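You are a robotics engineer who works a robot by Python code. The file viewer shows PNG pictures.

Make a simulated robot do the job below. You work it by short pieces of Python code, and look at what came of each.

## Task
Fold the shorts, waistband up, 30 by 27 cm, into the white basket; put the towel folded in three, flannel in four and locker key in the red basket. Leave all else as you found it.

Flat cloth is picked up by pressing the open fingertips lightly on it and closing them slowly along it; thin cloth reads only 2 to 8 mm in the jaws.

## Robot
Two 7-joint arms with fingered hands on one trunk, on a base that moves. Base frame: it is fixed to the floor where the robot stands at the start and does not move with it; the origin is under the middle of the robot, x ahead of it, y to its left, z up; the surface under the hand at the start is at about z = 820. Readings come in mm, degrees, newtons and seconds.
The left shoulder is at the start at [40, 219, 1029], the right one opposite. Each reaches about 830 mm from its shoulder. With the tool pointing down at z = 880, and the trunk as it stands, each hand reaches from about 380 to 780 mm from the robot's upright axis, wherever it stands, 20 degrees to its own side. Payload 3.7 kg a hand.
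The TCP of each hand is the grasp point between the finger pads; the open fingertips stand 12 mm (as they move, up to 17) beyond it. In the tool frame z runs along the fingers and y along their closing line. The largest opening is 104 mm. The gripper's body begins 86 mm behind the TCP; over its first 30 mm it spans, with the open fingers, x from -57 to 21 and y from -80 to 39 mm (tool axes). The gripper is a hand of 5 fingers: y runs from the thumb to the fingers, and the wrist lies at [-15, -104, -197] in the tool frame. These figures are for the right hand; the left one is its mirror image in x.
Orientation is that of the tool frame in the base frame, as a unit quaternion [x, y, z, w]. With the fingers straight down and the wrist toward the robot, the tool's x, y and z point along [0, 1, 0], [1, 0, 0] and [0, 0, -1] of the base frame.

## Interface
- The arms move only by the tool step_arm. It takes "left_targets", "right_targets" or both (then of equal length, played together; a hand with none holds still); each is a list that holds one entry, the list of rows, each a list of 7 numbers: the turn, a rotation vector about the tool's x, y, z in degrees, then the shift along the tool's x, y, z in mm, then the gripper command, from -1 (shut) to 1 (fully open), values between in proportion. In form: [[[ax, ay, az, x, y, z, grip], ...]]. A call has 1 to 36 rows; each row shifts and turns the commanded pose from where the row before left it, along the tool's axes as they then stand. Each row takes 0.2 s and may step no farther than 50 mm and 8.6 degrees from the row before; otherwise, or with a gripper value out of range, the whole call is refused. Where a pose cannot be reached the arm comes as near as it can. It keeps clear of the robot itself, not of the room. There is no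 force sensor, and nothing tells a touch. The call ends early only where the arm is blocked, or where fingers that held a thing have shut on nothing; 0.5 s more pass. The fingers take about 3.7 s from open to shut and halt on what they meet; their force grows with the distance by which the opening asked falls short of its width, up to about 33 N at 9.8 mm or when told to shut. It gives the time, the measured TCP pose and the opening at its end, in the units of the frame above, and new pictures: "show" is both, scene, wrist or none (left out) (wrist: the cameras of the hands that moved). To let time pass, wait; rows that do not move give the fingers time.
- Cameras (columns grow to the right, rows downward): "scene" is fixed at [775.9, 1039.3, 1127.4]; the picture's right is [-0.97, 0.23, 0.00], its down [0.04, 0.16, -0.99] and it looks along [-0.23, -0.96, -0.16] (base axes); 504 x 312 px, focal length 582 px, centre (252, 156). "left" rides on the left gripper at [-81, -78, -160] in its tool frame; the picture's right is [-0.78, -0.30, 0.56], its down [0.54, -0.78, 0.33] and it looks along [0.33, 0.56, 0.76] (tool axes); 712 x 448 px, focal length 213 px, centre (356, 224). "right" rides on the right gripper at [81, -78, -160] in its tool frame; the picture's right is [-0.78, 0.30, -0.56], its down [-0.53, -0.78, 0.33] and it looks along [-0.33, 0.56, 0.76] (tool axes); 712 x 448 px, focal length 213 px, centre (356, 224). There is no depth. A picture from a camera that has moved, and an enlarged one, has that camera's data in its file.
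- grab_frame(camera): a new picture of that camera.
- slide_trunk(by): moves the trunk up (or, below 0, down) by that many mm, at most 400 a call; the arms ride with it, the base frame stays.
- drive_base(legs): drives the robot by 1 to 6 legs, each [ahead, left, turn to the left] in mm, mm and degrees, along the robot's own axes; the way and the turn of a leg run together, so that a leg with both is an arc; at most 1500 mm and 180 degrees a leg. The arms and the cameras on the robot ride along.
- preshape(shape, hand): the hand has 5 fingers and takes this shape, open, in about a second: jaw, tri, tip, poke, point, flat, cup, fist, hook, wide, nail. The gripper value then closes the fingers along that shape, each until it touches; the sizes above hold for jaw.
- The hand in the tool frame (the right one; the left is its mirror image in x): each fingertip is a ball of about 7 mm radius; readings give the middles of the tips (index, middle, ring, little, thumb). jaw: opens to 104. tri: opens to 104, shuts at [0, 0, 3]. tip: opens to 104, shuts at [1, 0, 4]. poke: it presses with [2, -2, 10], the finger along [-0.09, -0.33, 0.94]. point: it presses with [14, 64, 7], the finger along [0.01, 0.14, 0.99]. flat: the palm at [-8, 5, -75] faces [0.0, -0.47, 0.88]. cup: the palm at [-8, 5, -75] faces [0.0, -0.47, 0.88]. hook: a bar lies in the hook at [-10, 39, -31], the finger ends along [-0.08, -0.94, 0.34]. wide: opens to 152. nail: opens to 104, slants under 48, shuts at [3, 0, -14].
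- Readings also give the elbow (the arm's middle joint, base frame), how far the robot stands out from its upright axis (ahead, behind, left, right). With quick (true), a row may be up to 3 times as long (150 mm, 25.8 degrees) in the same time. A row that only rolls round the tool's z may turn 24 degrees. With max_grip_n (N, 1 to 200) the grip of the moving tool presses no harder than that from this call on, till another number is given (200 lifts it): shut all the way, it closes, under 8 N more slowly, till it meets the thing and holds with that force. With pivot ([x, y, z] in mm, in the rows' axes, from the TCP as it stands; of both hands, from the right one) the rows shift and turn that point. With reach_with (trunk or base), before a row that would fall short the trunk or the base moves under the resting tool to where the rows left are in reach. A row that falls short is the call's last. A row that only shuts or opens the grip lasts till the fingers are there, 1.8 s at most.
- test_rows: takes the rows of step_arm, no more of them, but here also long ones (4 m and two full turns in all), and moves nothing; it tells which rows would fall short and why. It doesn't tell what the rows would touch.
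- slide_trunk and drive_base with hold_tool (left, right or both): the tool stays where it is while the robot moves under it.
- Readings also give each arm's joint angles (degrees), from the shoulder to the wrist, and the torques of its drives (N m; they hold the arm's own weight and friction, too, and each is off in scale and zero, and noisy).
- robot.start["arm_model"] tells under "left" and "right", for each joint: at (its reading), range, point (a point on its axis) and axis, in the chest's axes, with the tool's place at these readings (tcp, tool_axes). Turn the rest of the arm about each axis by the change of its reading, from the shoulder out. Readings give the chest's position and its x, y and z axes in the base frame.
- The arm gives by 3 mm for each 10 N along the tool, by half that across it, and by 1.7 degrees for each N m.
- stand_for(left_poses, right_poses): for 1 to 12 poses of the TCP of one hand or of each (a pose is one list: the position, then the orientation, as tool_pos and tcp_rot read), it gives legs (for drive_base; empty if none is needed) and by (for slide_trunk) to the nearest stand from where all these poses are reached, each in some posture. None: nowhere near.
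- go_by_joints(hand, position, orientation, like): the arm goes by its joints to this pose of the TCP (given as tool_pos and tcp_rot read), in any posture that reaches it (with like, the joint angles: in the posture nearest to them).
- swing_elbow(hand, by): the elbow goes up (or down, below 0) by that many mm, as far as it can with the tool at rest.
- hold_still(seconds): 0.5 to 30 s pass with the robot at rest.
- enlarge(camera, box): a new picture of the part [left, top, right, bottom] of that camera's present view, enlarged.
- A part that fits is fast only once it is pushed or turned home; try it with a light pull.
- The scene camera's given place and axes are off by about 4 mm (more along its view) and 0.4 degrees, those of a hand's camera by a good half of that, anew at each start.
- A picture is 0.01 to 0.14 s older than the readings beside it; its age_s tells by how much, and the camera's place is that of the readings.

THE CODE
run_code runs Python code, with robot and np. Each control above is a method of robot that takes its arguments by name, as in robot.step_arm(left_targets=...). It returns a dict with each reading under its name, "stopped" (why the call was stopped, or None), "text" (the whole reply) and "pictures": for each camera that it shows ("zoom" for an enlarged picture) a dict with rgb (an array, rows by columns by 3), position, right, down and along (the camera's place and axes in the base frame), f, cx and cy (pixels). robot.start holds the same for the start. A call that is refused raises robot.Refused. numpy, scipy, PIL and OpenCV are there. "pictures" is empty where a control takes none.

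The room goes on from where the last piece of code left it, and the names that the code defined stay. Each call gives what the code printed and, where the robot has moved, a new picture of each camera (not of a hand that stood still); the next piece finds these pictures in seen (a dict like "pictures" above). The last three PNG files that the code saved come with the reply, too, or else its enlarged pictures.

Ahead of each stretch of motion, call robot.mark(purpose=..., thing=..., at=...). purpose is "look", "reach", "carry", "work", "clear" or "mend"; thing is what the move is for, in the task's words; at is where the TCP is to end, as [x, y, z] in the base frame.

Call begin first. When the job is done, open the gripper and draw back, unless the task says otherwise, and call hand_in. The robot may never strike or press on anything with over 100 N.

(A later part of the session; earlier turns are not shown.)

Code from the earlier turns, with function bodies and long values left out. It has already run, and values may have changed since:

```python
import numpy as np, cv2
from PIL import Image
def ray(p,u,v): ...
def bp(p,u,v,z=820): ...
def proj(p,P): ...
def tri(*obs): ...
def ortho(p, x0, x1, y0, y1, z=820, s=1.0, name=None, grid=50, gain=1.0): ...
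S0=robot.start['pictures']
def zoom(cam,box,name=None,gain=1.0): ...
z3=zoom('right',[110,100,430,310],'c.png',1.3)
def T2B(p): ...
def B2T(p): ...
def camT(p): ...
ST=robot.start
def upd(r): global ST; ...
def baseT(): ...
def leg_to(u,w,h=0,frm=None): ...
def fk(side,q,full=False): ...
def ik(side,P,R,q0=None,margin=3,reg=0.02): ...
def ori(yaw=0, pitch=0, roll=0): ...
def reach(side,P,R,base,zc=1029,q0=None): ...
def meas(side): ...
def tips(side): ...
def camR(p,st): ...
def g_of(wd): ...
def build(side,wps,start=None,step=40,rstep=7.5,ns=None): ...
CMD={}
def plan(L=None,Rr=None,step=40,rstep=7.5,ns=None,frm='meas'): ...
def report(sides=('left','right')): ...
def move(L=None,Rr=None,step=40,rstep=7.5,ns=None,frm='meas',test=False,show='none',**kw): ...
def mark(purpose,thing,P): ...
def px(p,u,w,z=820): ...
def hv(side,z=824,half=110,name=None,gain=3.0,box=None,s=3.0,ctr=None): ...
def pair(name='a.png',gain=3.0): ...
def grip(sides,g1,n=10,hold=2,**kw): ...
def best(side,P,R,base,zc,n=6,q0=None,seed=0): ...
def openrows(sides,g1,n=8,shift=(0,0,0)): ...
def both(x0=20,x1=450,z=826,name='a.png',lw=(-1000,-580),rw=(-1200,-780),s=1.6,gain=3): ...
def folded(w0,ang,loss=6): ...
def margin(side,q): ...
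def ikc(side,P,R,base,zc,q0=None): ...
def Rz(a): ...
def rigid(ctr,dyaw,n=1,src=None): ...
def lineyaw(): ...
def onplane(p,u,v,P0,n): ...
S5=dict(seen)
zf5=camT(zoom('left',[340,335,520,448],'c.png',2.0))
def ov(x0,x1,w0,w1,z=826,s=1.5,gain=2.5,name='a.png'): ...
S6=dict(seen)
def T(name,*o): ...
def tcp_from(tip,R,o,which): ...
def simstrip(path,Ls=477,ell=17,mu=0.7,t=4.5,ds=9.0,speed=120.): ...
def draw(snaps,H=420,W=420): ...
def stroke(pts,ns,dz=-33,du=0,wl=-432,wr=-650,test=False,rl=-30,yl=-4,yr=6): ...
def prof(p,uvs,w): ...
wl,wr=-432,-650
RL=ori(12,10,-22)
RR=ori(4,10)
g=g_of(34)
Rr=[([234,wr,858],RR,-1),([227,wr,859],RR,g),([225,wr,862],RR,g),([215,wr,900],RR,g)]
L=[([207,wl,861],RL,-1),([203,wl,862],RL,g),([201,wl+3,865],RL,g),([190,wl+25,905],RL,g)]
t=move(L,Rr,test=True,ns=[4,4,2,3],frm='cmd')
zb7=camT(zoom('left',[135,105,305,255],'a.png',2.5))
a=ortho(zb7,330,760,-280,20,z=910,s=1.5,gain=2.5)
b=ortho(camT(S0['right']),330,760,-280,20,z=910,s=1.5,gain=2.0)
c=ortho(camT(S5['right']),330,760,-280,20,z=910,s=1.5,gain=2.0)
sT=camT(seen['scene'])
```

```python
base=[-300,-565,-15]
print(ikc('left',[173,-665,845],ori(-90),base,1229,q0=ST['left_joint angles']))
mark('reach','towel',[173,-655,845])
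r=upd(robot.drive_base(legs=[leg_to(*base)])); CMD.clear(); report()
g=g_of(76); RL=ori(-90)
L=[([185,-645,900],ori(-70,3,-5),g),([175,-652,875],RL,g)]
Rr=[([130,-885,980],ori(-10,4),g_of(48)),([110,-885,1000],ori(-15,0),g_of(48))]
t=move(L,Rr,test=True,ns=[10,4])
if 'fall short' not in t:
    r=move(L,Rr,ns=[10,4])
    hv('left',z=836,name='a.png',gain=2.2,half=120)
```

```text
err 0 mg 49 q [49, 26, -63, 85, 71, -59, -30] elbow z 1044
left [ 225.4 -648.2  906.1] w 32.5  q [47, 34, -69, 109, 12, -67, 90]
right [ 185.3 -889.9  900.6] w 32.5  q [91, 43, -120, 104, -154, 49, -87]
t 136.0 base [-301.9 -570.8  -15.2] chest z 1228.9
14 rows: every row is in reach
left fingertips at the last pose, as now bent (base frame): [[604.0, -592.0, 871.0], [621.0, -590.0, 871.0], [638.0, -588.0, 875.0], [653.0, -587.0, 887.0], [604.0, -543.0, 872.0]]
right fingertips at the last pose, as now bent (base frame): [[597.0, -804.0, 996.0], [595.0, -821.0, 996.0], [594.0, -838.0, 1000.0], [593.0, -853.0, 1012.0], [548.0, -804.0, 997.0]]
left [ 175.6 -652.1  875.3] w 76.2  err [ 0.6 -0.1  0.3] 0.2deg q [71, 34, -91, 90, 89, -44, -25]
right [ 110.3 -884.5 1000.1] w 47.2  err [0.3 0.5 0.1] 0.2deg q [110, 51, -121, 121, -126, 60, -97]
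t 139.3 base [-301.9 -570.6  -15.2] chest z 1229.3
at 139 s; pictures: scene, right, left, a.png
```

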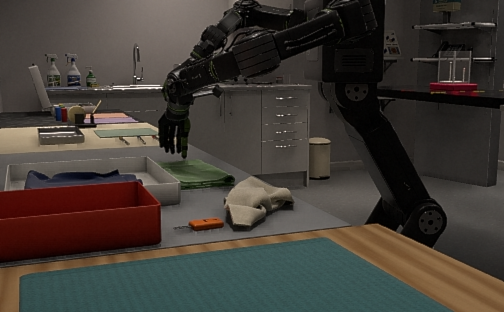

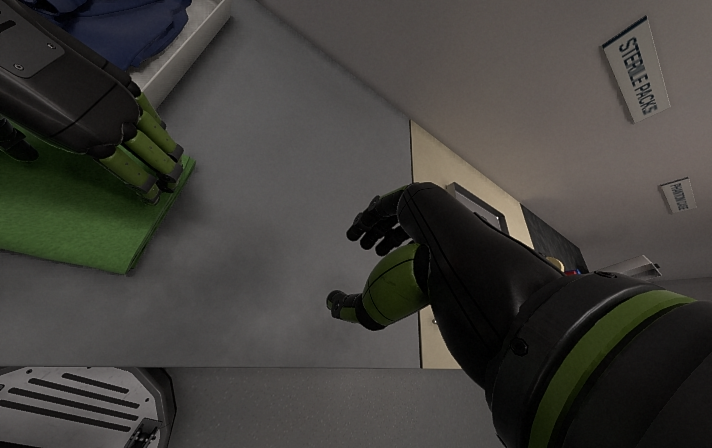

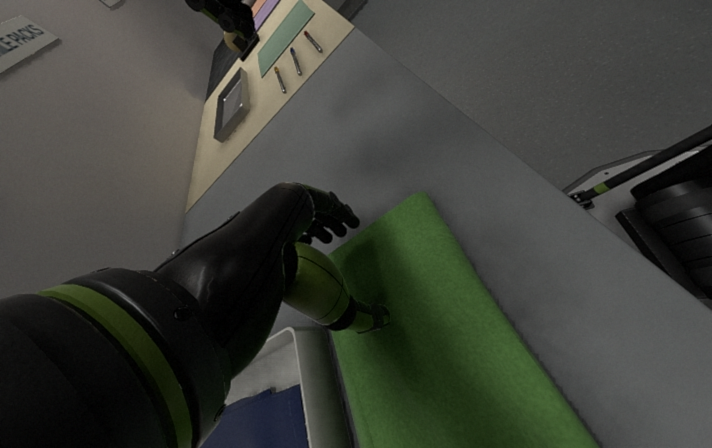

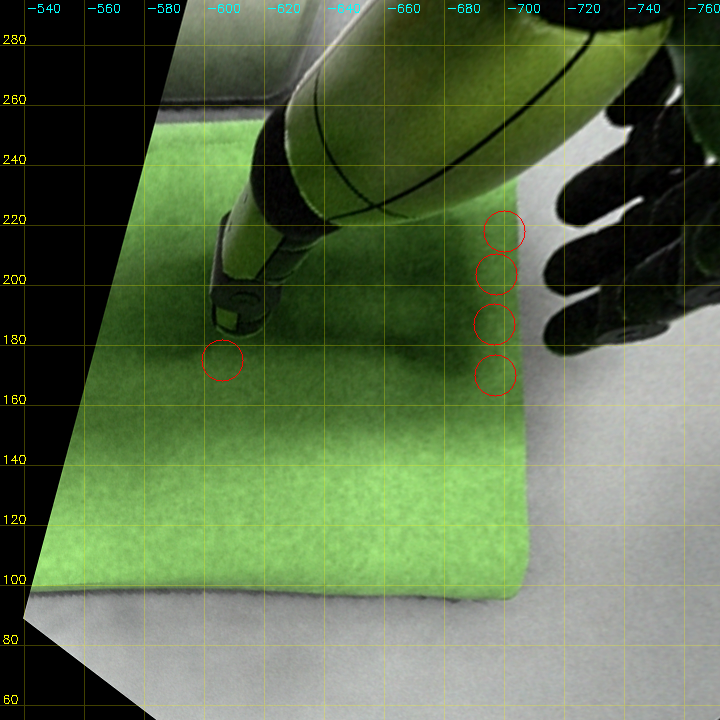

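```python
z=zoom('right',[90,140,240,290],'b.png',2.2)
PL=np.array([174,-648,842.])
r=move([(PL+[0,0,14],RL,g),(PL,RL,g)],ns=[2,3],frm='cmd')
dz=meas('left')[0][2]-PL[2]
if dz<2.5:
    r=move([(PL+[0,0,dz-4.5],RL,g)],ns=[1],frm='cmd')
r=grip(('left',),-1,n=6,hold=1)
z=zoom('right',[90,100,240,290],'c.png',2.2)
z=zoom('left',[262,150,482,350],'a.png',2.4)
```

```text
left [ 174.4 -647.7  843.6] w 76.0  err [0.4 0.3 1.6] 0.1deg q [67, 34, -91, 87, 88, -41, -28]
t 140.6 base [-301.9 -570.6  -15.2] chest z 1229.2
left [ 174.8 -647.7  841.8] w 74.0  err [0.8 0.3 2.7] 0.3deg q [67, 34, -91, 87, 88, -41, -28]
t 141.3 base [-301.9 -570.6  -15.2] chest z 1229.1
left [ 175.7 -649.   842.2] w 14.5  err [ 1.7 -1.   3.1] 0.4deg q [67, 34, -91, 87, 88, -41, -28]
t 143.6 base [-301.9 -570.6  -15.2] chest z 1229.0
left tq [9.4, 2.58, 3.74, 2.13, 0.02, -0.3, -0.02] tips [[-9.7, 15.1, 3.9], [11.5, 14.8, 3.2], [28.4, 12.3, 1.4], [43.4, 11.5, -12.1], [-3.1, -7.1, -0.1]]
at 144 s; pictures: scene, left, b.png, c.png, a.png
```

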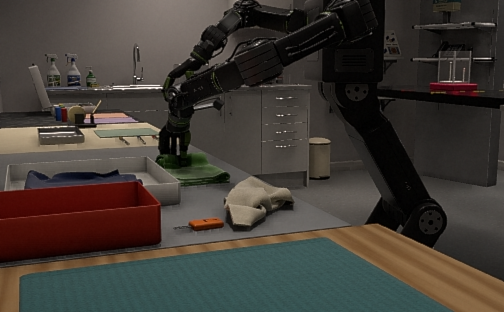

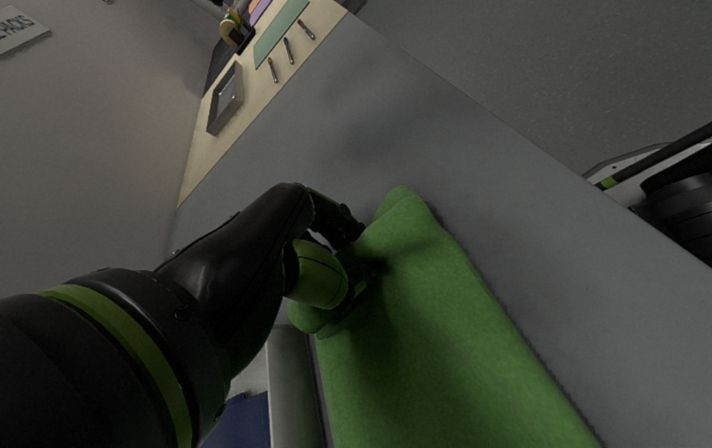

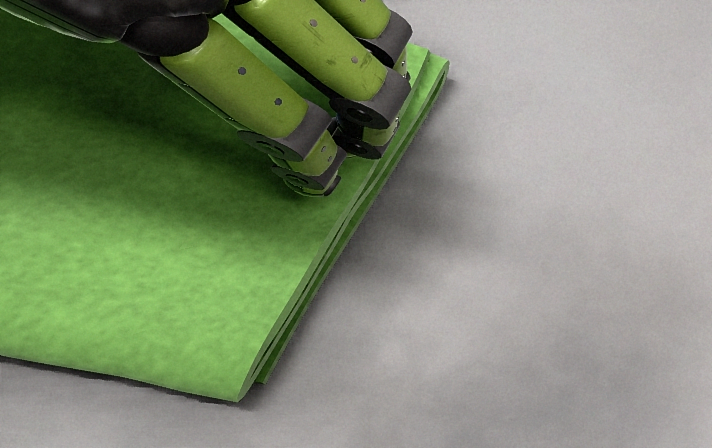

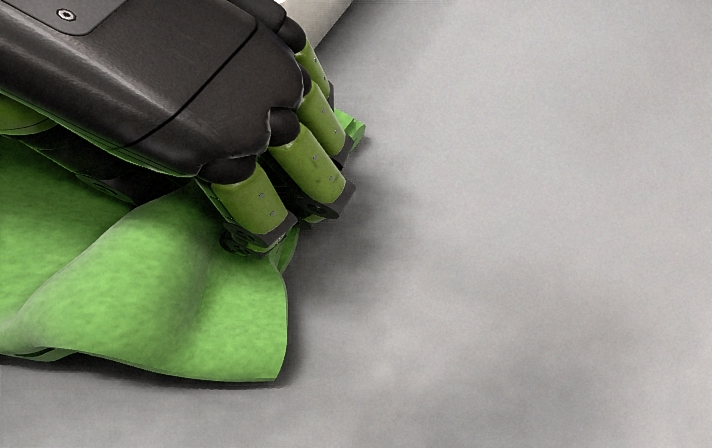

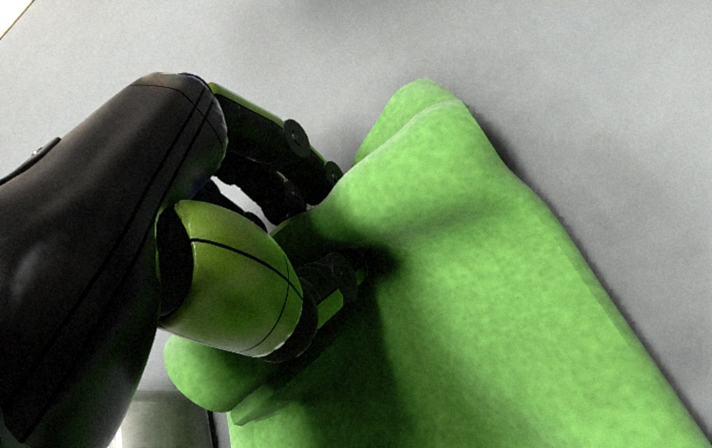

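```python
mark('carry','towel',[646,-122,856])
L=[([172,-645,870],RL,-1),([165,-600,1010],RL,-1)]
r=move(L,None,ns=[3,7],frm='cmd')
z=zoom('right',[0,0,300,300],'c.png',2.2)
zs=camT(zoom('scene',[120,70,320,205],'b.png',2.0))
```

```text
left [ 164.9 -599.  1010.3] w 4.8  err [-0.1  1.   0.3] 0.2deg q [83, 47, -84, 105, 98, -56, -21]
t 147.1 base [-302.  -570.7  -15.2] chest z 1229.1
at 147 s; pictures: scene, left, c.png, b.png
```

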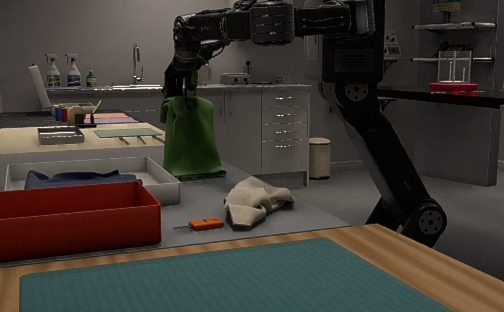

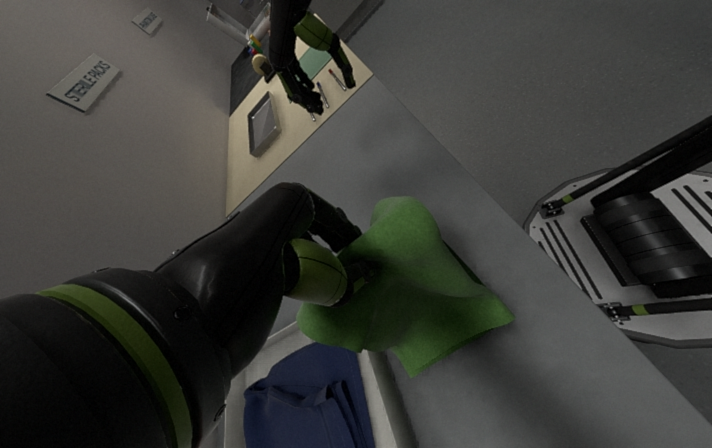

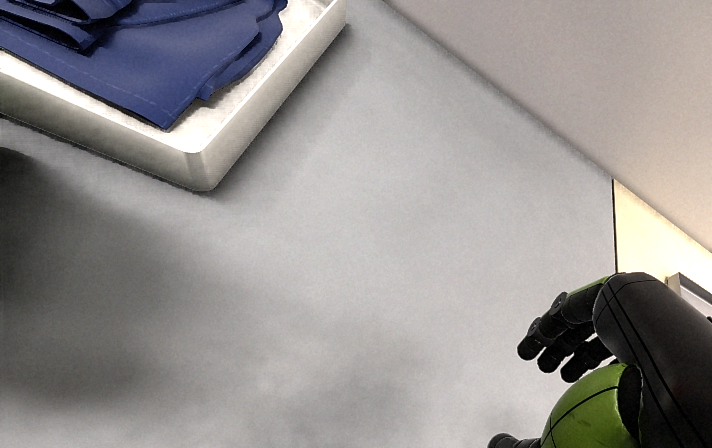

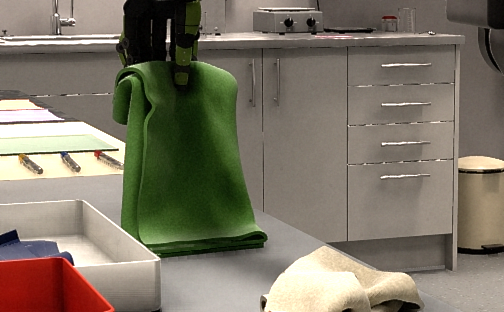

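```python
L=[([162,-570,1105],RL,-1),([168,-520,1160],ori(-70),-1),([186,-368,1168],ori(0,3),-1)]
t=move(L,None,test=True,ns=[5,4,12],frm='cmd')
if 'fall short' not in t:
    r=move(L,None,ns=[5,4,12],frm='cmd')
    r=upd(robot.drive_base(legs=[leg_to(-148,-325,-15)])); CMD.clear(); report()
    zs=camT(zoom('scene',[20,0,340,240],'b.png',2.0))
```

```text
21 rows: every row is in reach
left fingertips at the last pose, as now bent (base frame): [[596.0, -289.0, 1164.0], [590.0, -272.0, 1163.0], [583.0, -256.0, 1167.0], [579.0, -241.0, 1180.0], [573.0, -288.0, 1165.0]]
left [ 186.8 -366.9 1167.3] w 1.8  err [ 0.8  1.1 -0.7] 0.3deg q [106, 76, -79, 128, 73, -92, 63]
t 152.2 base [-302.  -570.7  -15.2] chest z 1229.1
left [ 338.3 -113.5 1167.4] w 1.8  q [106, 76, -79, 128, 73, -92, 63]
right [ 267.2 -630.6  999.9] w 47.2  q [110, 51, -121, 121, -126, 60, -98]
t 155.1 base [-148.4 -320.6  -14.8] chest z 1229.0
at 156 s; pictures: scene, right, left, b.png
```

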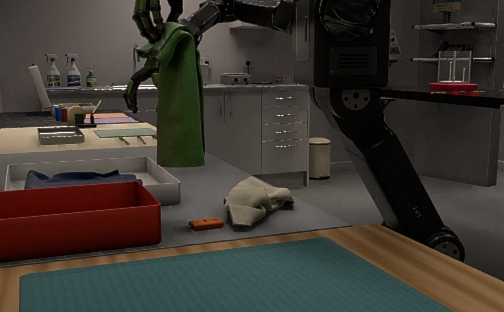

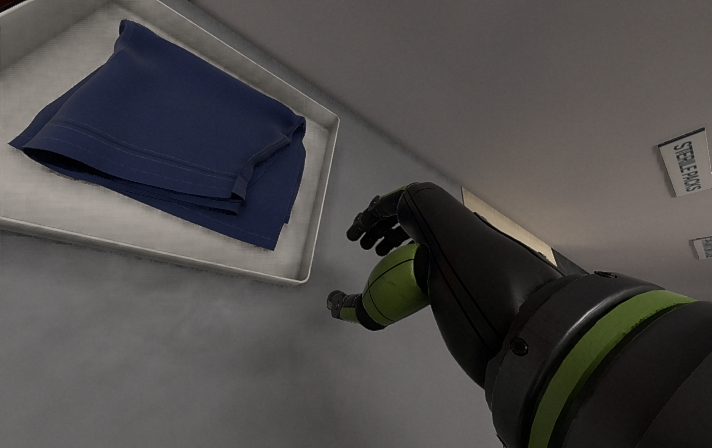

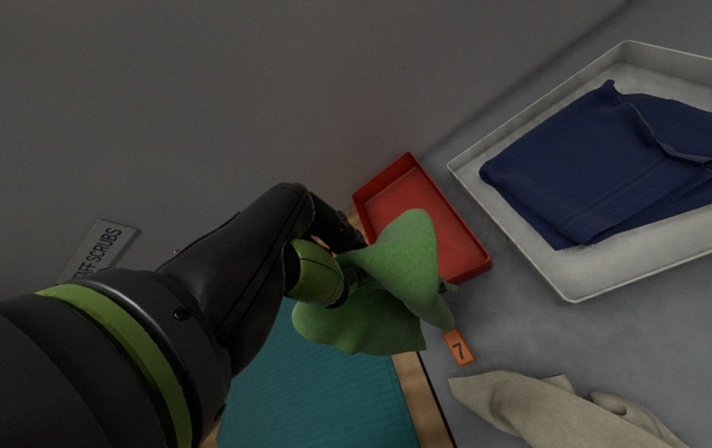

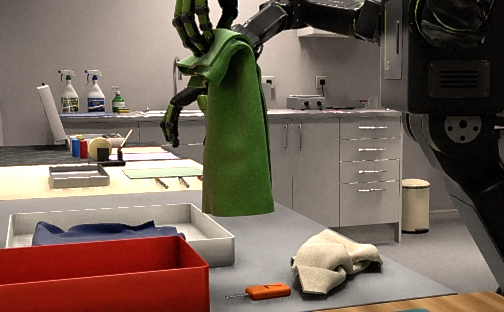

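```python
zl=camT(zoom('left',[280,140,520,380],'a.png',2.4))
zs=camT(zoom('scene',[110,10,260,180],'b.png',2.5))
ql=camT(seen['left']); sT=camT(seen['scene'])
print('rim',np.round(bp(ql,493,265,889)),np.round(bp(ql,411,152,889)),np.round(bp(ql,352,195,889)))
for uv in ((157,165),(180,167),(205,163)): print(uv,[np.round(onplane(sT,*uv,[0,w,0],[0,1,0])) for w in(-45,-115,-190)])
for uv in ((426,347),(455,325),(460,288)): print(uv,np.round(bp(ql,*uv,905)))
S8=dict(seen)
zf8=camT(zoom('left',[435,350,712,448],'c.png',2.0))
```

```text
rim [ 357. -218.  889.] [ 707. -219.  889.] [710. -13. 889.]
(157, 165) [array([362., -45., 952.]), array([ 348., -115.,  939.]), array([ 332., -190.,  925.])]
(180, 167) [array([322., -45., 946.]), array([ 305., -115.,  932.]), array([ 287., -190.,  918.])]
(205, 163) [array([277., -45., 950.]), array([ 257., -115.,  937.]), array([ 235., -190.,  923.])]
(426, 347) [279. -53. 905.]
(455, 325) [ 293. -115.  905.]
(460, 288) [ 342. -152.  905.]
at 158 s; pictures: a.png, b.png, c.png
```

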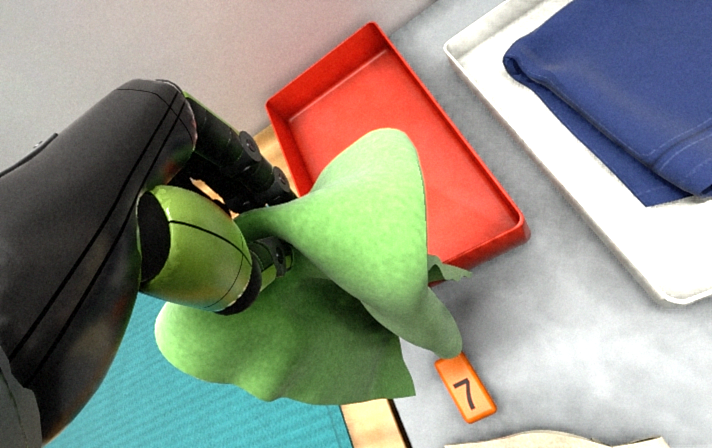

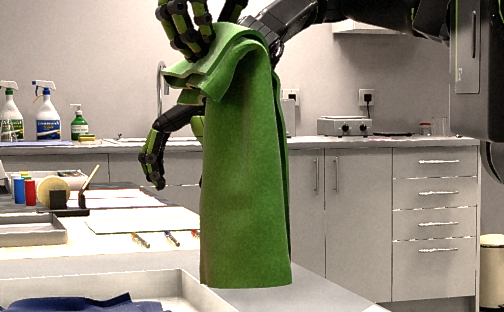

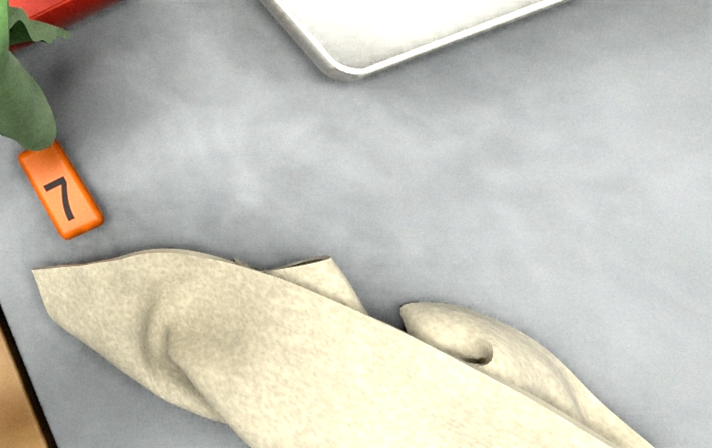

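```python
r=upd(robot.slide_trunk(by=-72)); CMD.clear(); report()
wl=-118
L=[([345,wl,1082],ori(0,0),-1),([415,wl,1055],ori(0,-6),-1),([490,wl,992],ori(0,-8),-1)]
t=move(L,None,test=True,ns=[2,5,7])
if 'fall short' not in t:
    r=move(L,None,ns=[2,5,7])
    zs=camT(zoom('scene',[20,50,260,240],'b.png',2.0))
    zl=camT(zoom('left',[280,140,640,448],'a.png',2.4))
```

```text
left [ 337.4 -114.6 1097.2] w 1.8  q [106, 76, -79, 128, 73, -92, 63]
right [ 266.8 -631.   929.4] w 47.2  q [110, 51, -120, 121, -126, 60, -98]
t 159.3 base [-148.4 -320.6  -14.8] chest z 1157.2
14 rows: every row is in reach
left fingertips at the last pose, as now bent (base frame): [[858.0, 0.0, 985.0], [858.0, 18.0, 984.0], [852.0, 33.0, 989.0], [848.0, 46.0, 1002.0], [838.0, 11.0, 990.0]]
left [ 490.8 -117.3  990.1] w 1.5  err [ 0.8  0.7 -1.9] 0.5deg q [93, 58, -86, 88, 70, -76, 46]
t 163.1 base [-148.4 -320.6  -14.8] chest z 1157.5
at 164 s; pictures: scene, right, left, b.png, a.png
```

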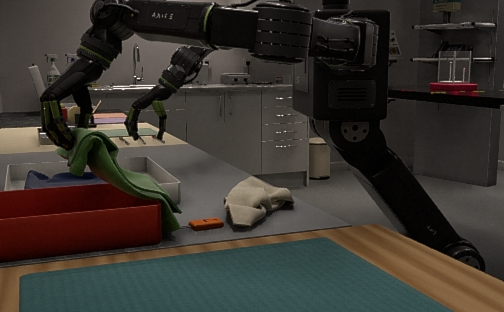

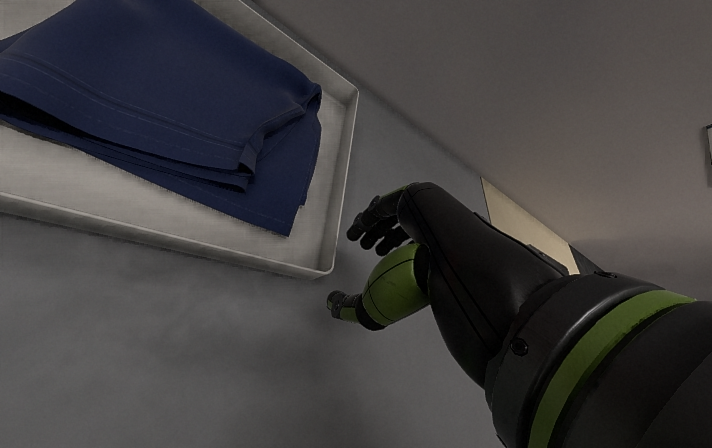

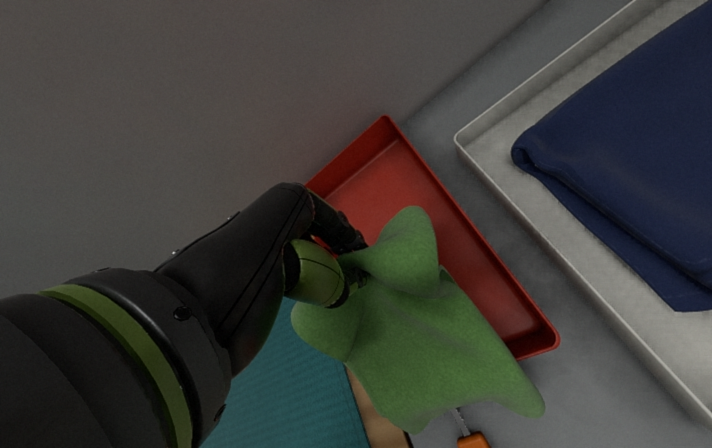

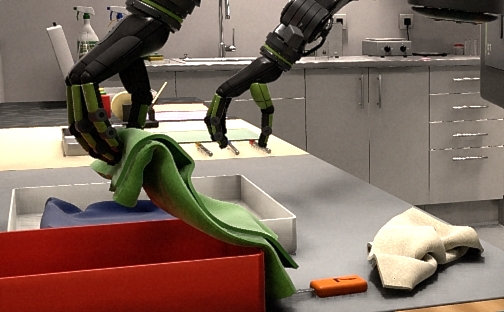

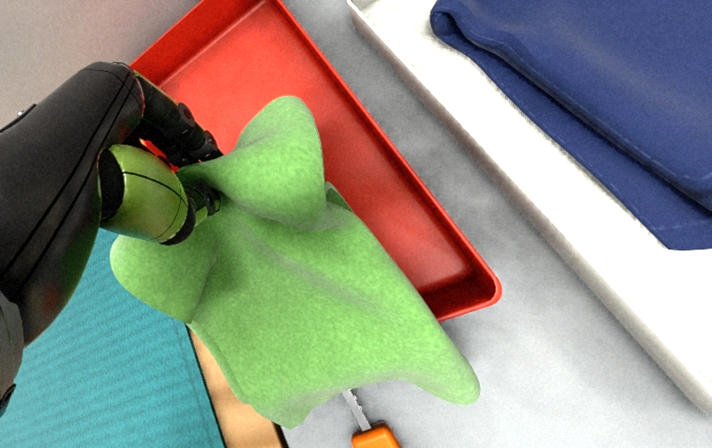

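```python
a=ortho(zl,280,730,-270,40,z=892,s=1.8,gain=2.3,name='a.png',grid=25)
```

```text
at 164 s; pictures: a.png
```

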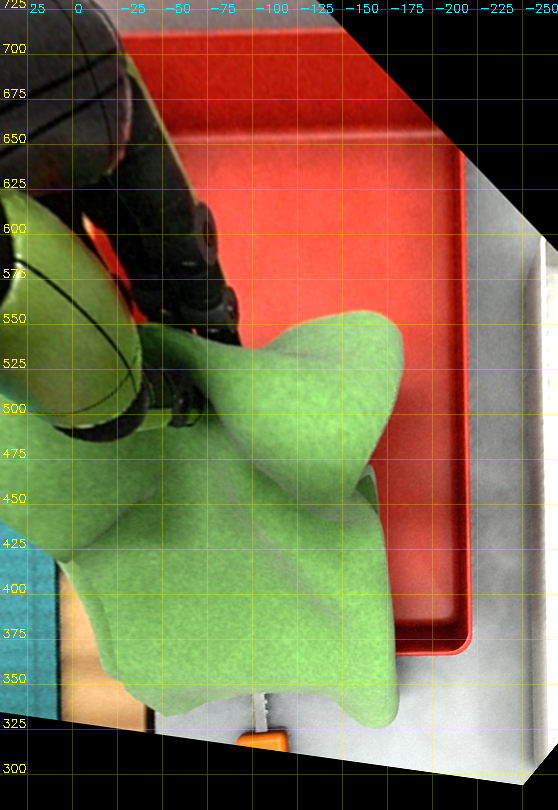

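```python
L=[([535,-134,965],ori(0,-5),-1),([592,-134,925],ori(0,0),-1)]
t=move(L,None,test=True,ns=[4,6],frm='cmd')
if 'fall short' not in t:
    r=move(L,None,ns=[4,6],frm='cmd')
    zs=camT(zoom('scene',[0,100,220,250],'b.png',2.0))
    zl=camT(zoom('left',[280,140,712,448],'c.png',2.4))
    a=ortho(zl,330,730,-270,40,z=850,s=1.8,gain=2.3,name='a.png',grid=25)
```

```text
10 rows: every row is in reach
left fingertips at the last pose, as now bent (base frame): [[961.0, -3.0, 919.0], [961.0, 15.0, 919.0], [955.0, 31.0, 923.0], [949.0, 44.0, 936.0], [940.0, 8.0, 922.0]]
left [ 592.4 -133.3  923.3] w 1.2  err [ 0.4  0.7 -1.7] 0.2deg q [85, 45, -88, 63, 65, -57, 40]
t 166.5 base [-148.4 -320.6  -14.8] chest z 1156.8
at 167 s; pictures: scene, left, b.png, c.png, a.png
```

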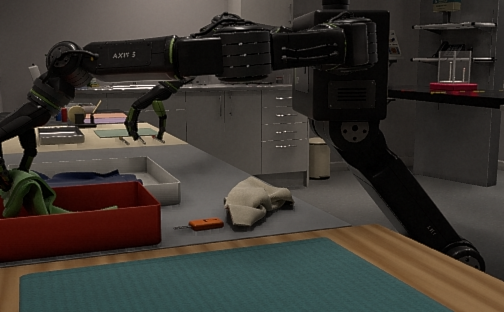

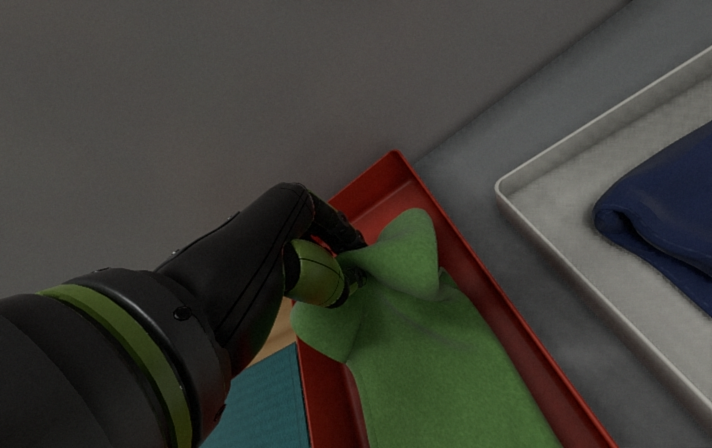

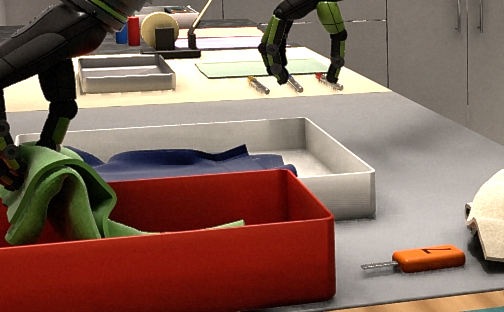

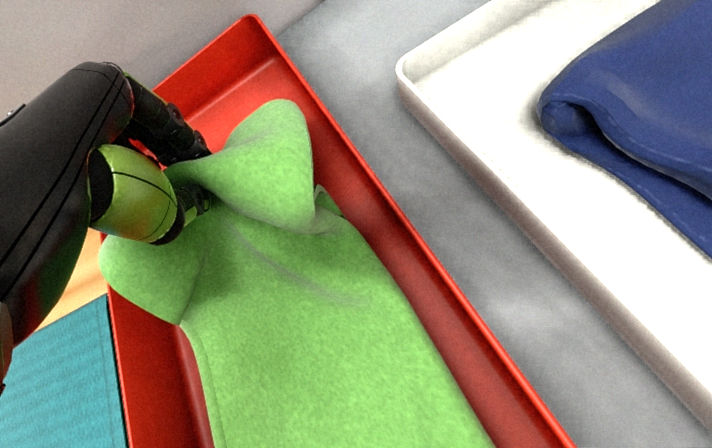

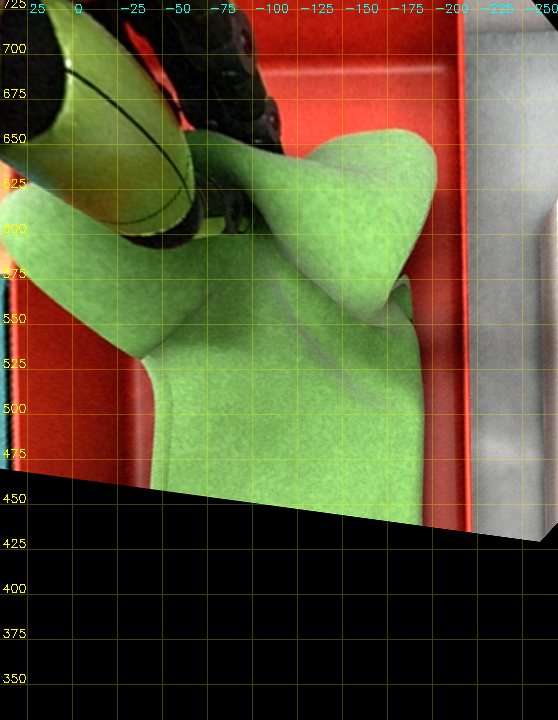

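```python
prof(zs,[(243,221),(200,228),(130,226)],-193)
prof(zs,[(8,240),(105,238),(60,170),(20,148)],-60)
print(proj(zs,meas('left')[0])[0], proj(zs,[366,-221,889])[0],proj(zs,[366,-17,889])[0])
```

```text
(243, 221) [ 412. -193.  849.]
(200, 228) [ 451. -193.  846.]
(130, 226) [ 511. -193.  854.]
(8, 240) [606. -60. 884.]
(105, 238) [536. -60. 878.]
(60, 170) [566. -60. 935.]
(20, 148) [593. -60. 954.]
[ 25.53124877 169.25720136] [286.00195837 169.33239491] [330.66390078 218.48275459]
at 167 s; pictures: none, as the robot has not moved
```

```python
L=[([604,-130,888],ori(0,16),-1),([614,-128,854],ori(0,22),-1)]
t=move(L,None,test=True,ns=[4,4],frm='cmd')
if 'fall short' not in t:
    r=move(L,None,ns=[4,4],frm='cmd')
    zs=camT(zoom('scene',[0,100,220,250],'b.png',2.0))
    zl=camT(zoom('left',[280,140,712,448],'c.png',2.4))
    a=ortho(zl,330,730,-270,40,z=840,s=1.8,gain=2.3,name='a.png',grid=25)
```

```text
8 rows: every row is in reach
left fingertips at the last pose, as now bent (base frame): [[984.0, 7.0, 852.0], [983.0, 25.0, 853.0], [976.0, 40.0, 855.0], [966.0, 52.0, 865.0], [963.0, 17.0, 847.0]]
left [ 614.7 -127.3  853.6] w 0.5  err [ 0.7  0.7 -0.4] 0.3deg q [71, 48, -88, 70, 22, -38, 76]
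t 168.6 base [-148.4 -320.6  -14.8] chest z 1156.5
at 169 s; pictures: scene, left, b.png, c.png, a.png
```

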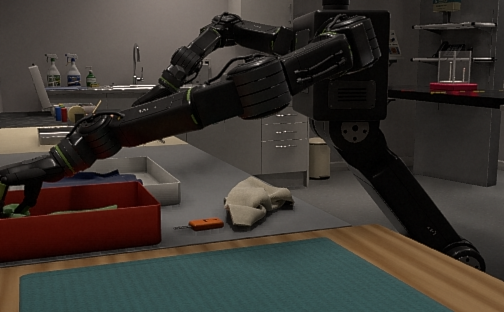

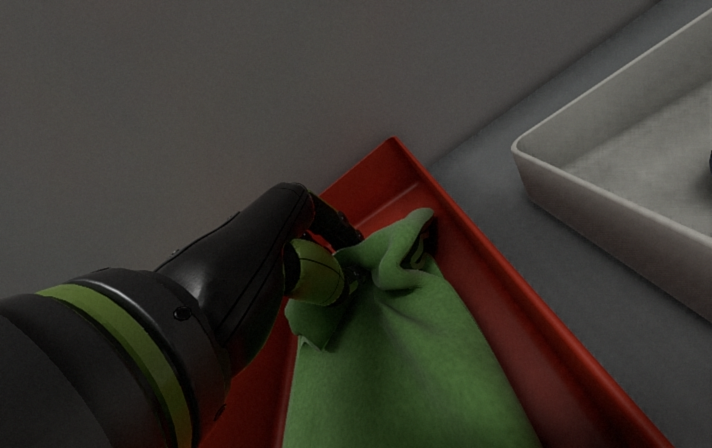

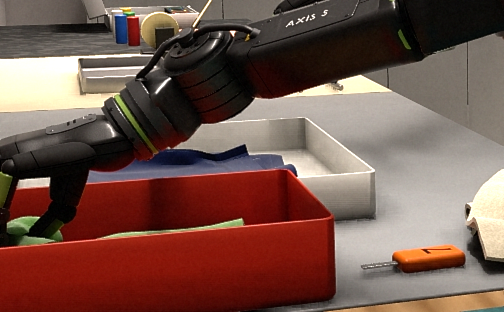

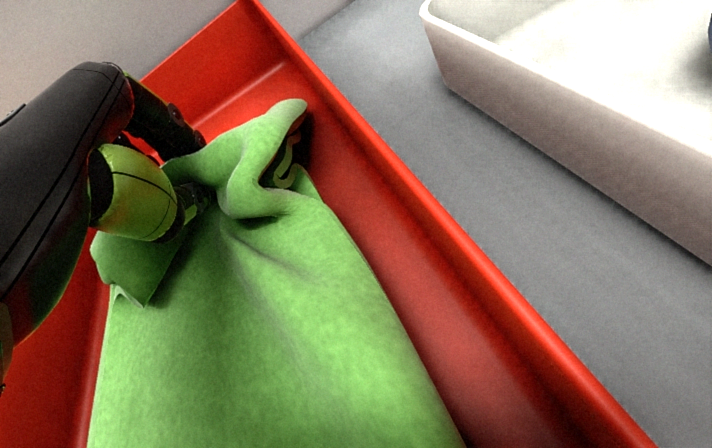

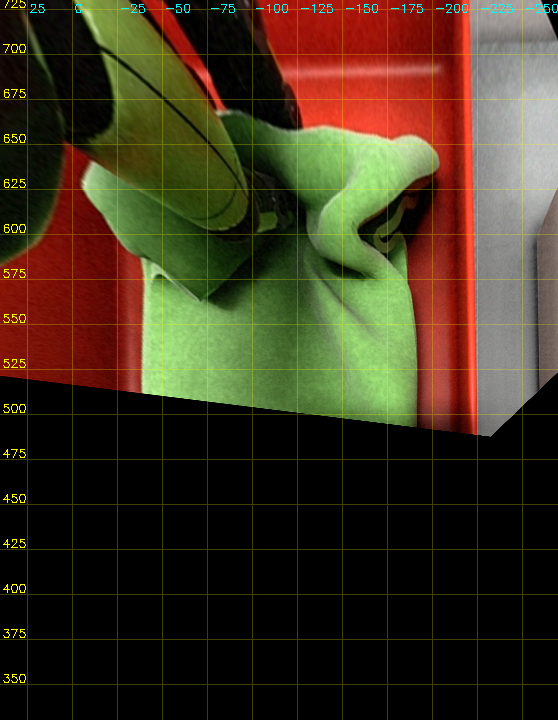

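```python
g=g_of(80)
L=[([614,-127,846],ori(0,3),-1),([626,-126,844],ori(0,0),g),([626,-126,844],ori(0,0),g),([622,-124,885],ori(0,3),g)]
t=move(L,None,test=True,ns=[3,15,1,3],frm='cmd')
if 'fall short' not in t:
    mark('clear','towel',L[-1][0])
    r=move(L,None,ns=[3,15,1,3],frm='cmd')
    zs=camT(zoom('scene',[0,100,220,250],'b.png',2.0))
    zl=camT(zoom('left',[240,120,672,448],'c.png',2.4))
    a=ortho(zl,330,730,-270,40,z=838,s=1.8,gain=2.3,name='a.png',grid=25)
```

```text
22 rows: every row is in reach
left fingertips at the last pose, as now bent (base frame): [[990.0, 12.0, 879.0], [991.0, 28.0, 878.0], [985.0, 45.0, 882.0], [977.0, 59.0, 896.0], [971.0, 22.0, 881.0]]
left [ 622.3 -122.3  883.2] w 76.2  err [ 0.3  1.7 -1.8] 0.3deg q [83, 41, -93, 52, 67, -46, 37]
t 173.5 base [-148.4 -320.6  -14.8] chest z 1156.6
at 173 s; pictures: scene, left, b.png, c.png, a.png
```

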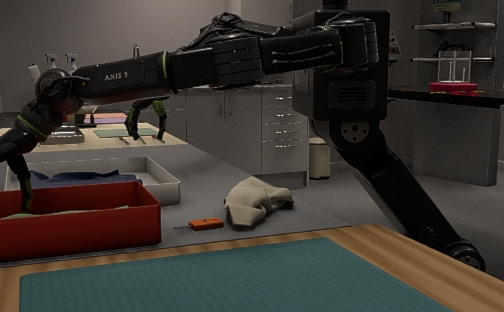

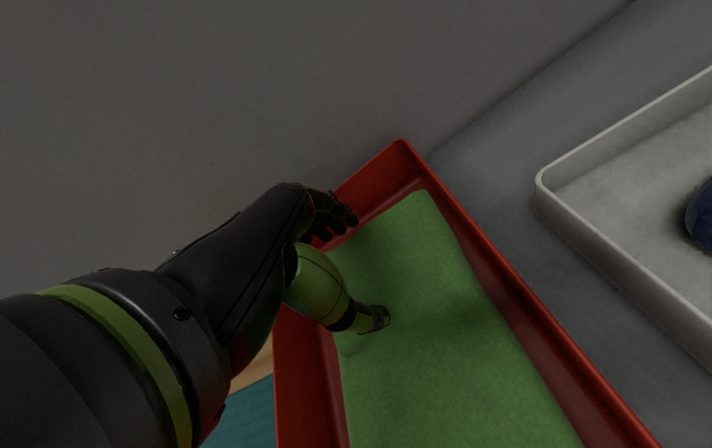

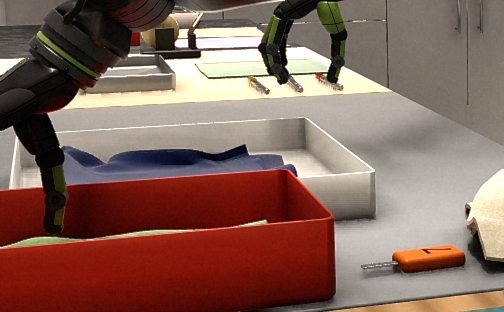

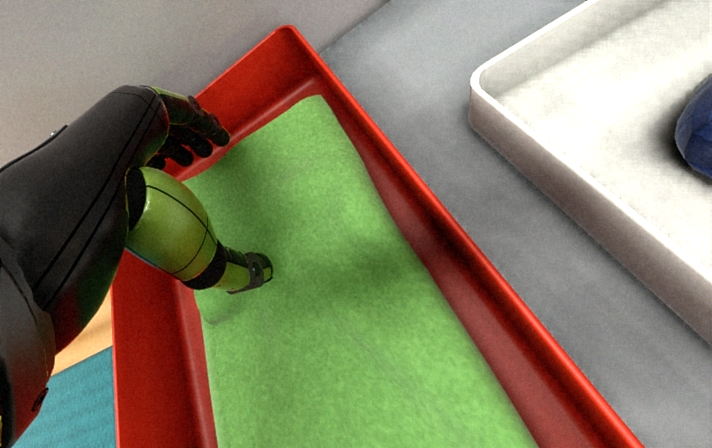

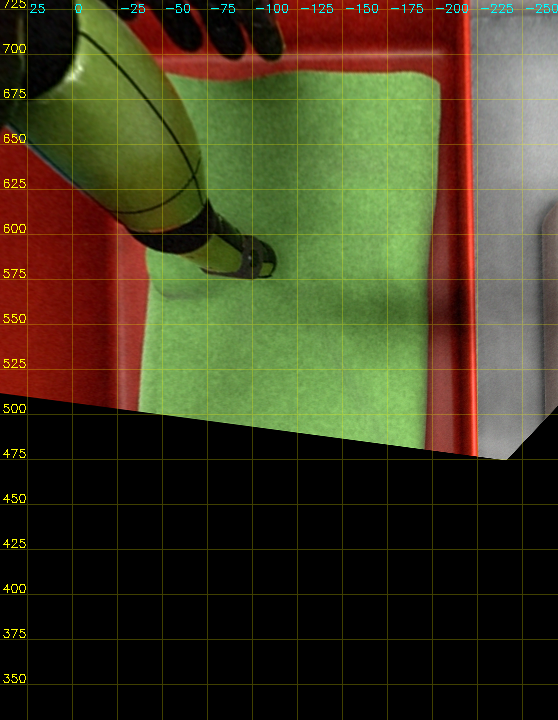

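```python
g=g_of(48)
L=[([600,-130,950],ori(-3,3),g),([384,-265,1010],ori(-15,0),g)]
Rr=[([275,-615,960],ori(-15,0),g),([305,-555,1010],ori(-15,0),g)]
t=move(L,Rr,test=True,ns=[3,7])
if 'fall short' not in t:
    mark('reach','flannel',[130,-130,900])
    r=move(L,Rr,ns=[3,7])
    a=ortho(camT(zoom('left',[200,60,600,448])),330,730,-270,40,z=838,s=1.8,gain=2.3,name='a.png',grid=25)
    S9=dict(seen); zf9l=camT(robot.grab_frame(camera='left')['pictures']['left'])
    r=upd(robot.drive_base(legs=[leg_to(-375,-190,0)])); CMD.clear(); report()
```

```text
10 rows: every row is in reach
left fingertips at the last pose, as now bent (base frame): [[808.0, -169.0, 1006.0], [811.0, -152.0, 1006.0], [813.0, -136.0, 1010.0], [815.0, -121.0, 1025.0], [716.0, -152.0, 1007.0]]
right fingertips at the last pose, as now bent (base frame): [[754.0, -453.0, 1006.0], [752.0, -470.0, 1006.0], [750.0, -487.0, 1010.0], [749.0, -502.0, 1022.0], [690.0, -451.0, 1007.0]]
left [ 384.5 -265.  1010.6] w 48.5  err [ 0.5 -0.   0.6] 0.7deg q [99, 52, -91, 116, 64, -78, 67]
right [ 305.  -555.  1009.5] w 47.2  err [ 0.  -0.  -0.5] 0.1deg q [116, 36, -112, 114, -111, 68, -96]
t 176.0 base [-148.4 -320.6  -14.8] chest z 1157.7
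left [ 1.2380e+02 -9.0000e-01  1.0107e+03] w 48.5  q [99, 52, -91, 116, 64, -77, 66]
right [ 121.6 -301.1 1009.9] w 47.2  q [116, 36, -112, 114, -111, 68, -96]
t 178.4 base [-379.3 -195.7    0. ] chest z 1157.6
at 178 s; pictures: scene, right, left, a.png
```

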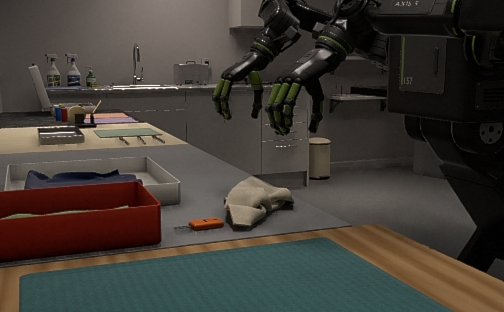

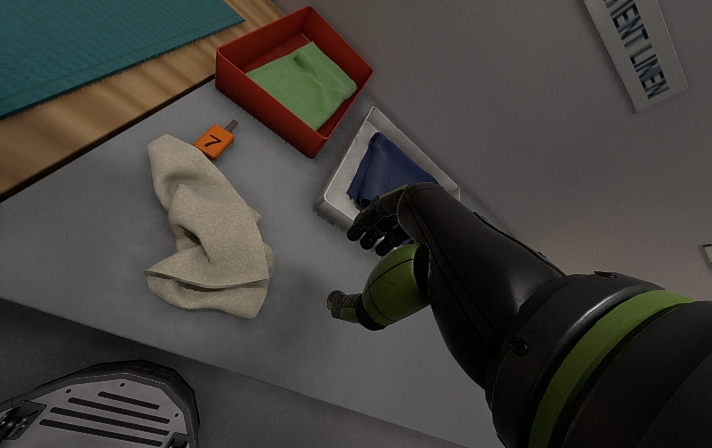

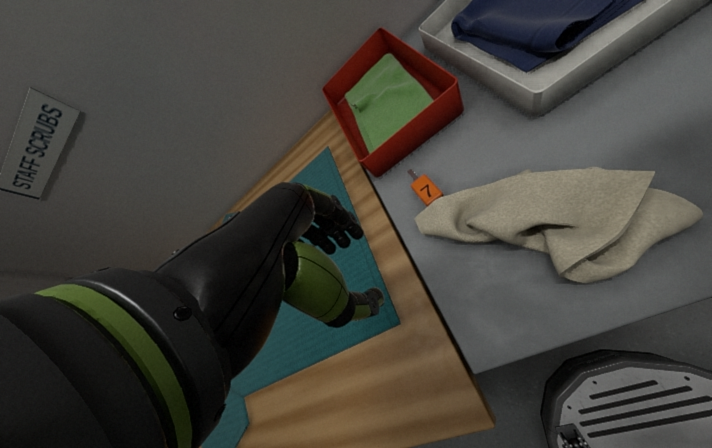

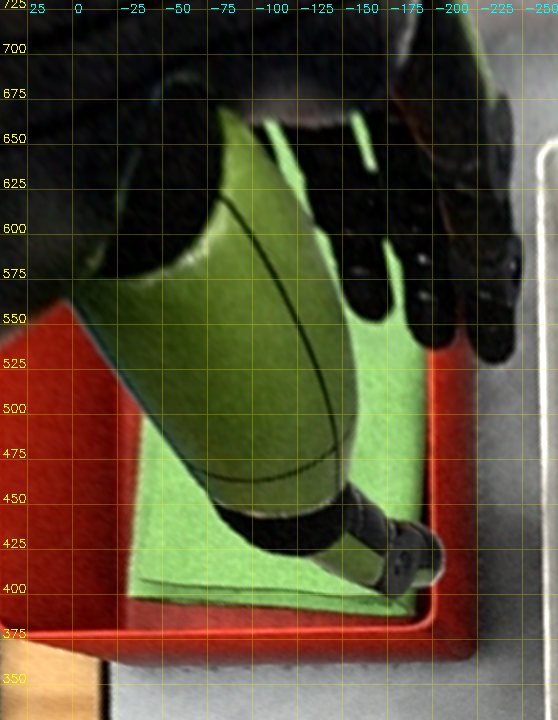

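```python
S10=dict(seen)
zt1=camT(zoom('right',[230,20,380,140])); zt2=camT(zoom('left',[315,35,465,165]))
Image.fromarray(np.clip(np.hstack([zt1['rgb'],zt2['rgb']])*2.2,0,255).astype(np.uint8)).save('a.png')
zfr=camT(zoom('right',[120,115,310,330])); zfl=camT(zoom('left',[405,140,712,310]))
Image.fromarray(np.clip(np.hstack([zfr['rgb'],zfl['rgb']])*1.7,0,255).astype(np.uint8)).save('b.png')
zfs=camT(zoom('scene',[212,168,305,236],'c.png',1.4))
```

```text
at 178 s; pictures: a.png, b.png, c.png
```

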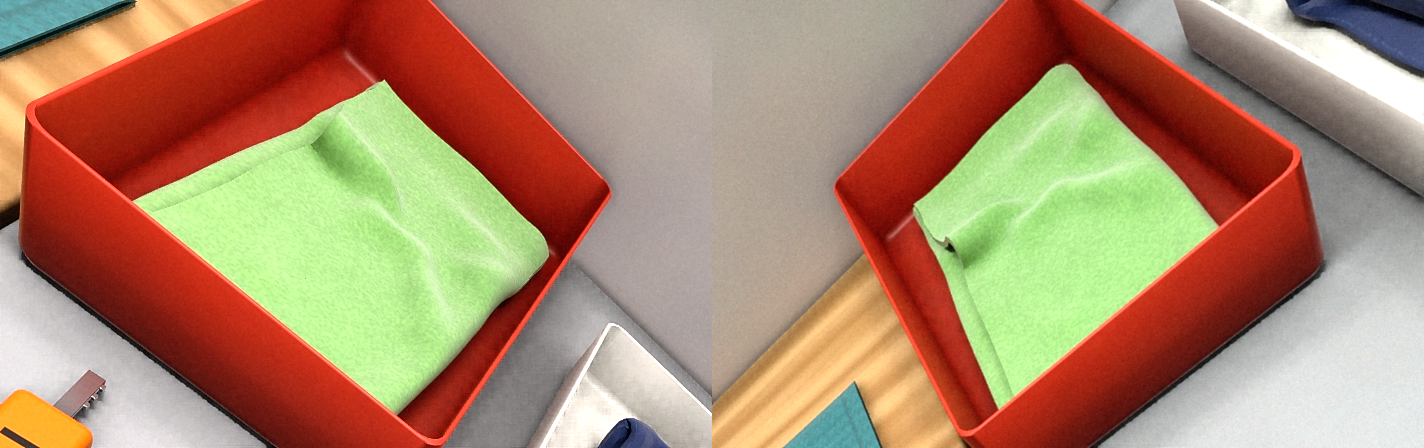

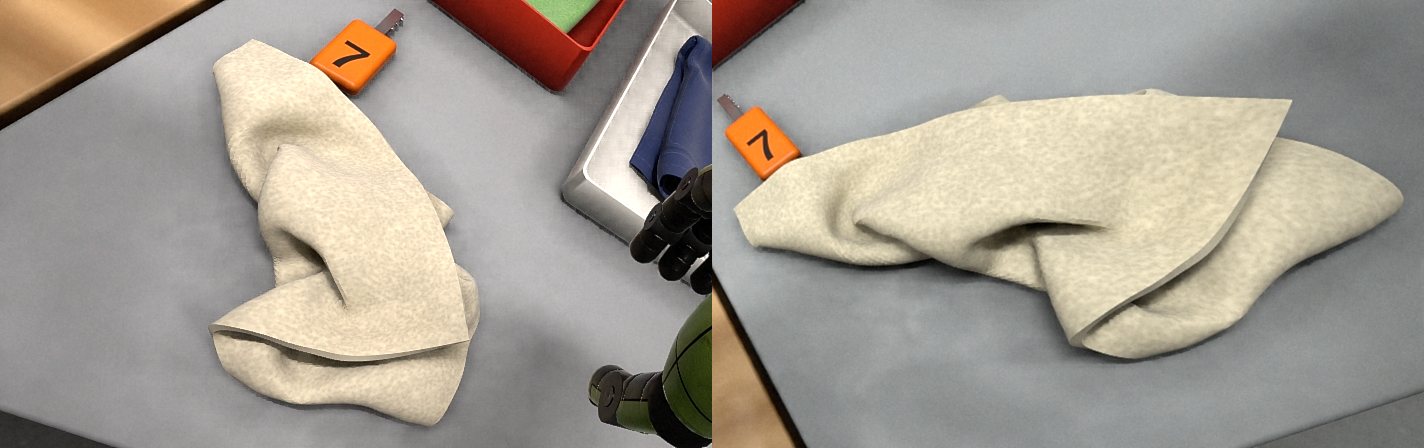

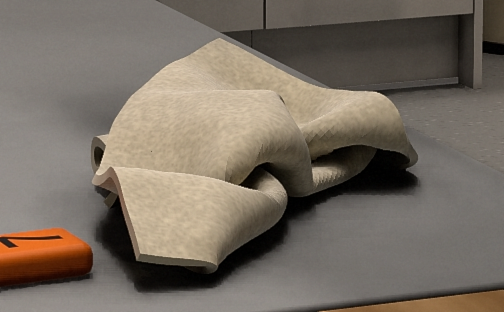

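```python
z3T=camT(z3)
F1=T('F1 left cams',(zfl,22,207),(zf8,33,269),(zf5,97,285),(zfs,137,256))
T('F1 right cams',(zfr,250,40),(z3T,184,69),(zfs,137,256))
F2=T('F2 right cams',(zfr,468,342),(z3T,451,342),(zfs,220,38))
T('F2 left',(zfl,579,100),(zfs,220,38))
def curve(pa,ca,pb,cb):
    cb=np.array(cb,float); cd=np.vstack([np.linspace(cb[i],cb[i+1],25) for i in range(len(cb)-1)])
    for uv in ca:
        res=[tri((pa,*uv),(pb,*p)) for p in cd]; k=int(np.argmin([r[1][0] for r in res])); print(uv,np.round(res[k][0]),res[k][1])
print('edge near F1'); curve(zfl,[(22,207),(45,187),(70,168),(100,155),(150,138)],zfs,[(137,256),(130,215),(118,180),(108,167),(96,175)])
print('edge near F2'); curve(zfr,[(468,342),(463,310),(457,275),(447,240),(435,205)],zfs,[(220,38),(195,52),(170,66),(145,85),(125,105),(108,135)])
print('other edge F2'); curve(zfr,[(468,342),(430,349),(390,354),(340,357),(280,340)],zfs,[(220,38),(250,52),(285,70),(325,88),(375,92)])
a=ortho(zfr,20,340,-290,20,z=850,s=2.1,gain=1.7,grid=25);b=ortho(zfl,20,340,-290,20,z=850,s=2.1,gain=1.7,grid=25)
Image.fromarray(np.hstack([b,a])).save('a.png')
Image.fromarray(np.clip(np.hstack([zf5['rgb'],zf8['rgb']])*1.6,0,255).astype(np.uint8)).save('b.png')
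Image.fromarray(np.clip(cv2.resize(S6['left']['rgb'][315:448,280:450],None,fx=4,fy=4,interpolation=cv2.INTER_CUBIC)*1.8,0,255).astype(np.uint8)).save('c.png')
```

```text
F1 left cams [226.6 -44.  836.4] [3.7, 1.6, 2.3, 1.3]
F1 right cams [226.  -45.6 834.9] [1.1, 0.7, 0.6]
F2 right cams [ 107.1 -264.6  872.7] [0.9, 0.9, 0.2]
F2 left [ 112.1 -258.4  875.4] [2.8, 2.8]
edge near F1
(22, 207) [227. -43. 842.] [0.1, 0.1]
(45, 187) [224. -65. 854.] [0.1, 0.1]
(70, 168) [223. -85. 860.] [0.0, 0.0]
(100, 155) [ 223. -105.  853.] [0.4, 0.4]
(150, 138) [ 215. -135.  847.] [2.7, 2.7]
edge near F2
(468, 342) [ 108. -264.  872.] [0.1, 0.1]
(463, 310) [ 125. -252.  869.] [0.0, 0.0]
(457, 275) [ 144. -237.  866.] [0.1, 0.1]
(447, 240) [ 163. -220.  861.] [0.0, 0.0]
(435, 205) [ 186. -199.  847.] [0.7, 0.7]
other edge F2
(468, 342) [ 108. -264.  873.] [0.3, 0.3]
(430, 349) [  96. -247.  867.] [0.0, 0.0]
(390, 354) [  85. -230.  861.] [0.1, 0.1]
(340, 357) [  74. -208.  857.] [0.2, 0.2]
(280, 340) [  69. -180.  861.] [0.2, 0.2]
at 178 s; pictures: a.png, b.png, c.png
```

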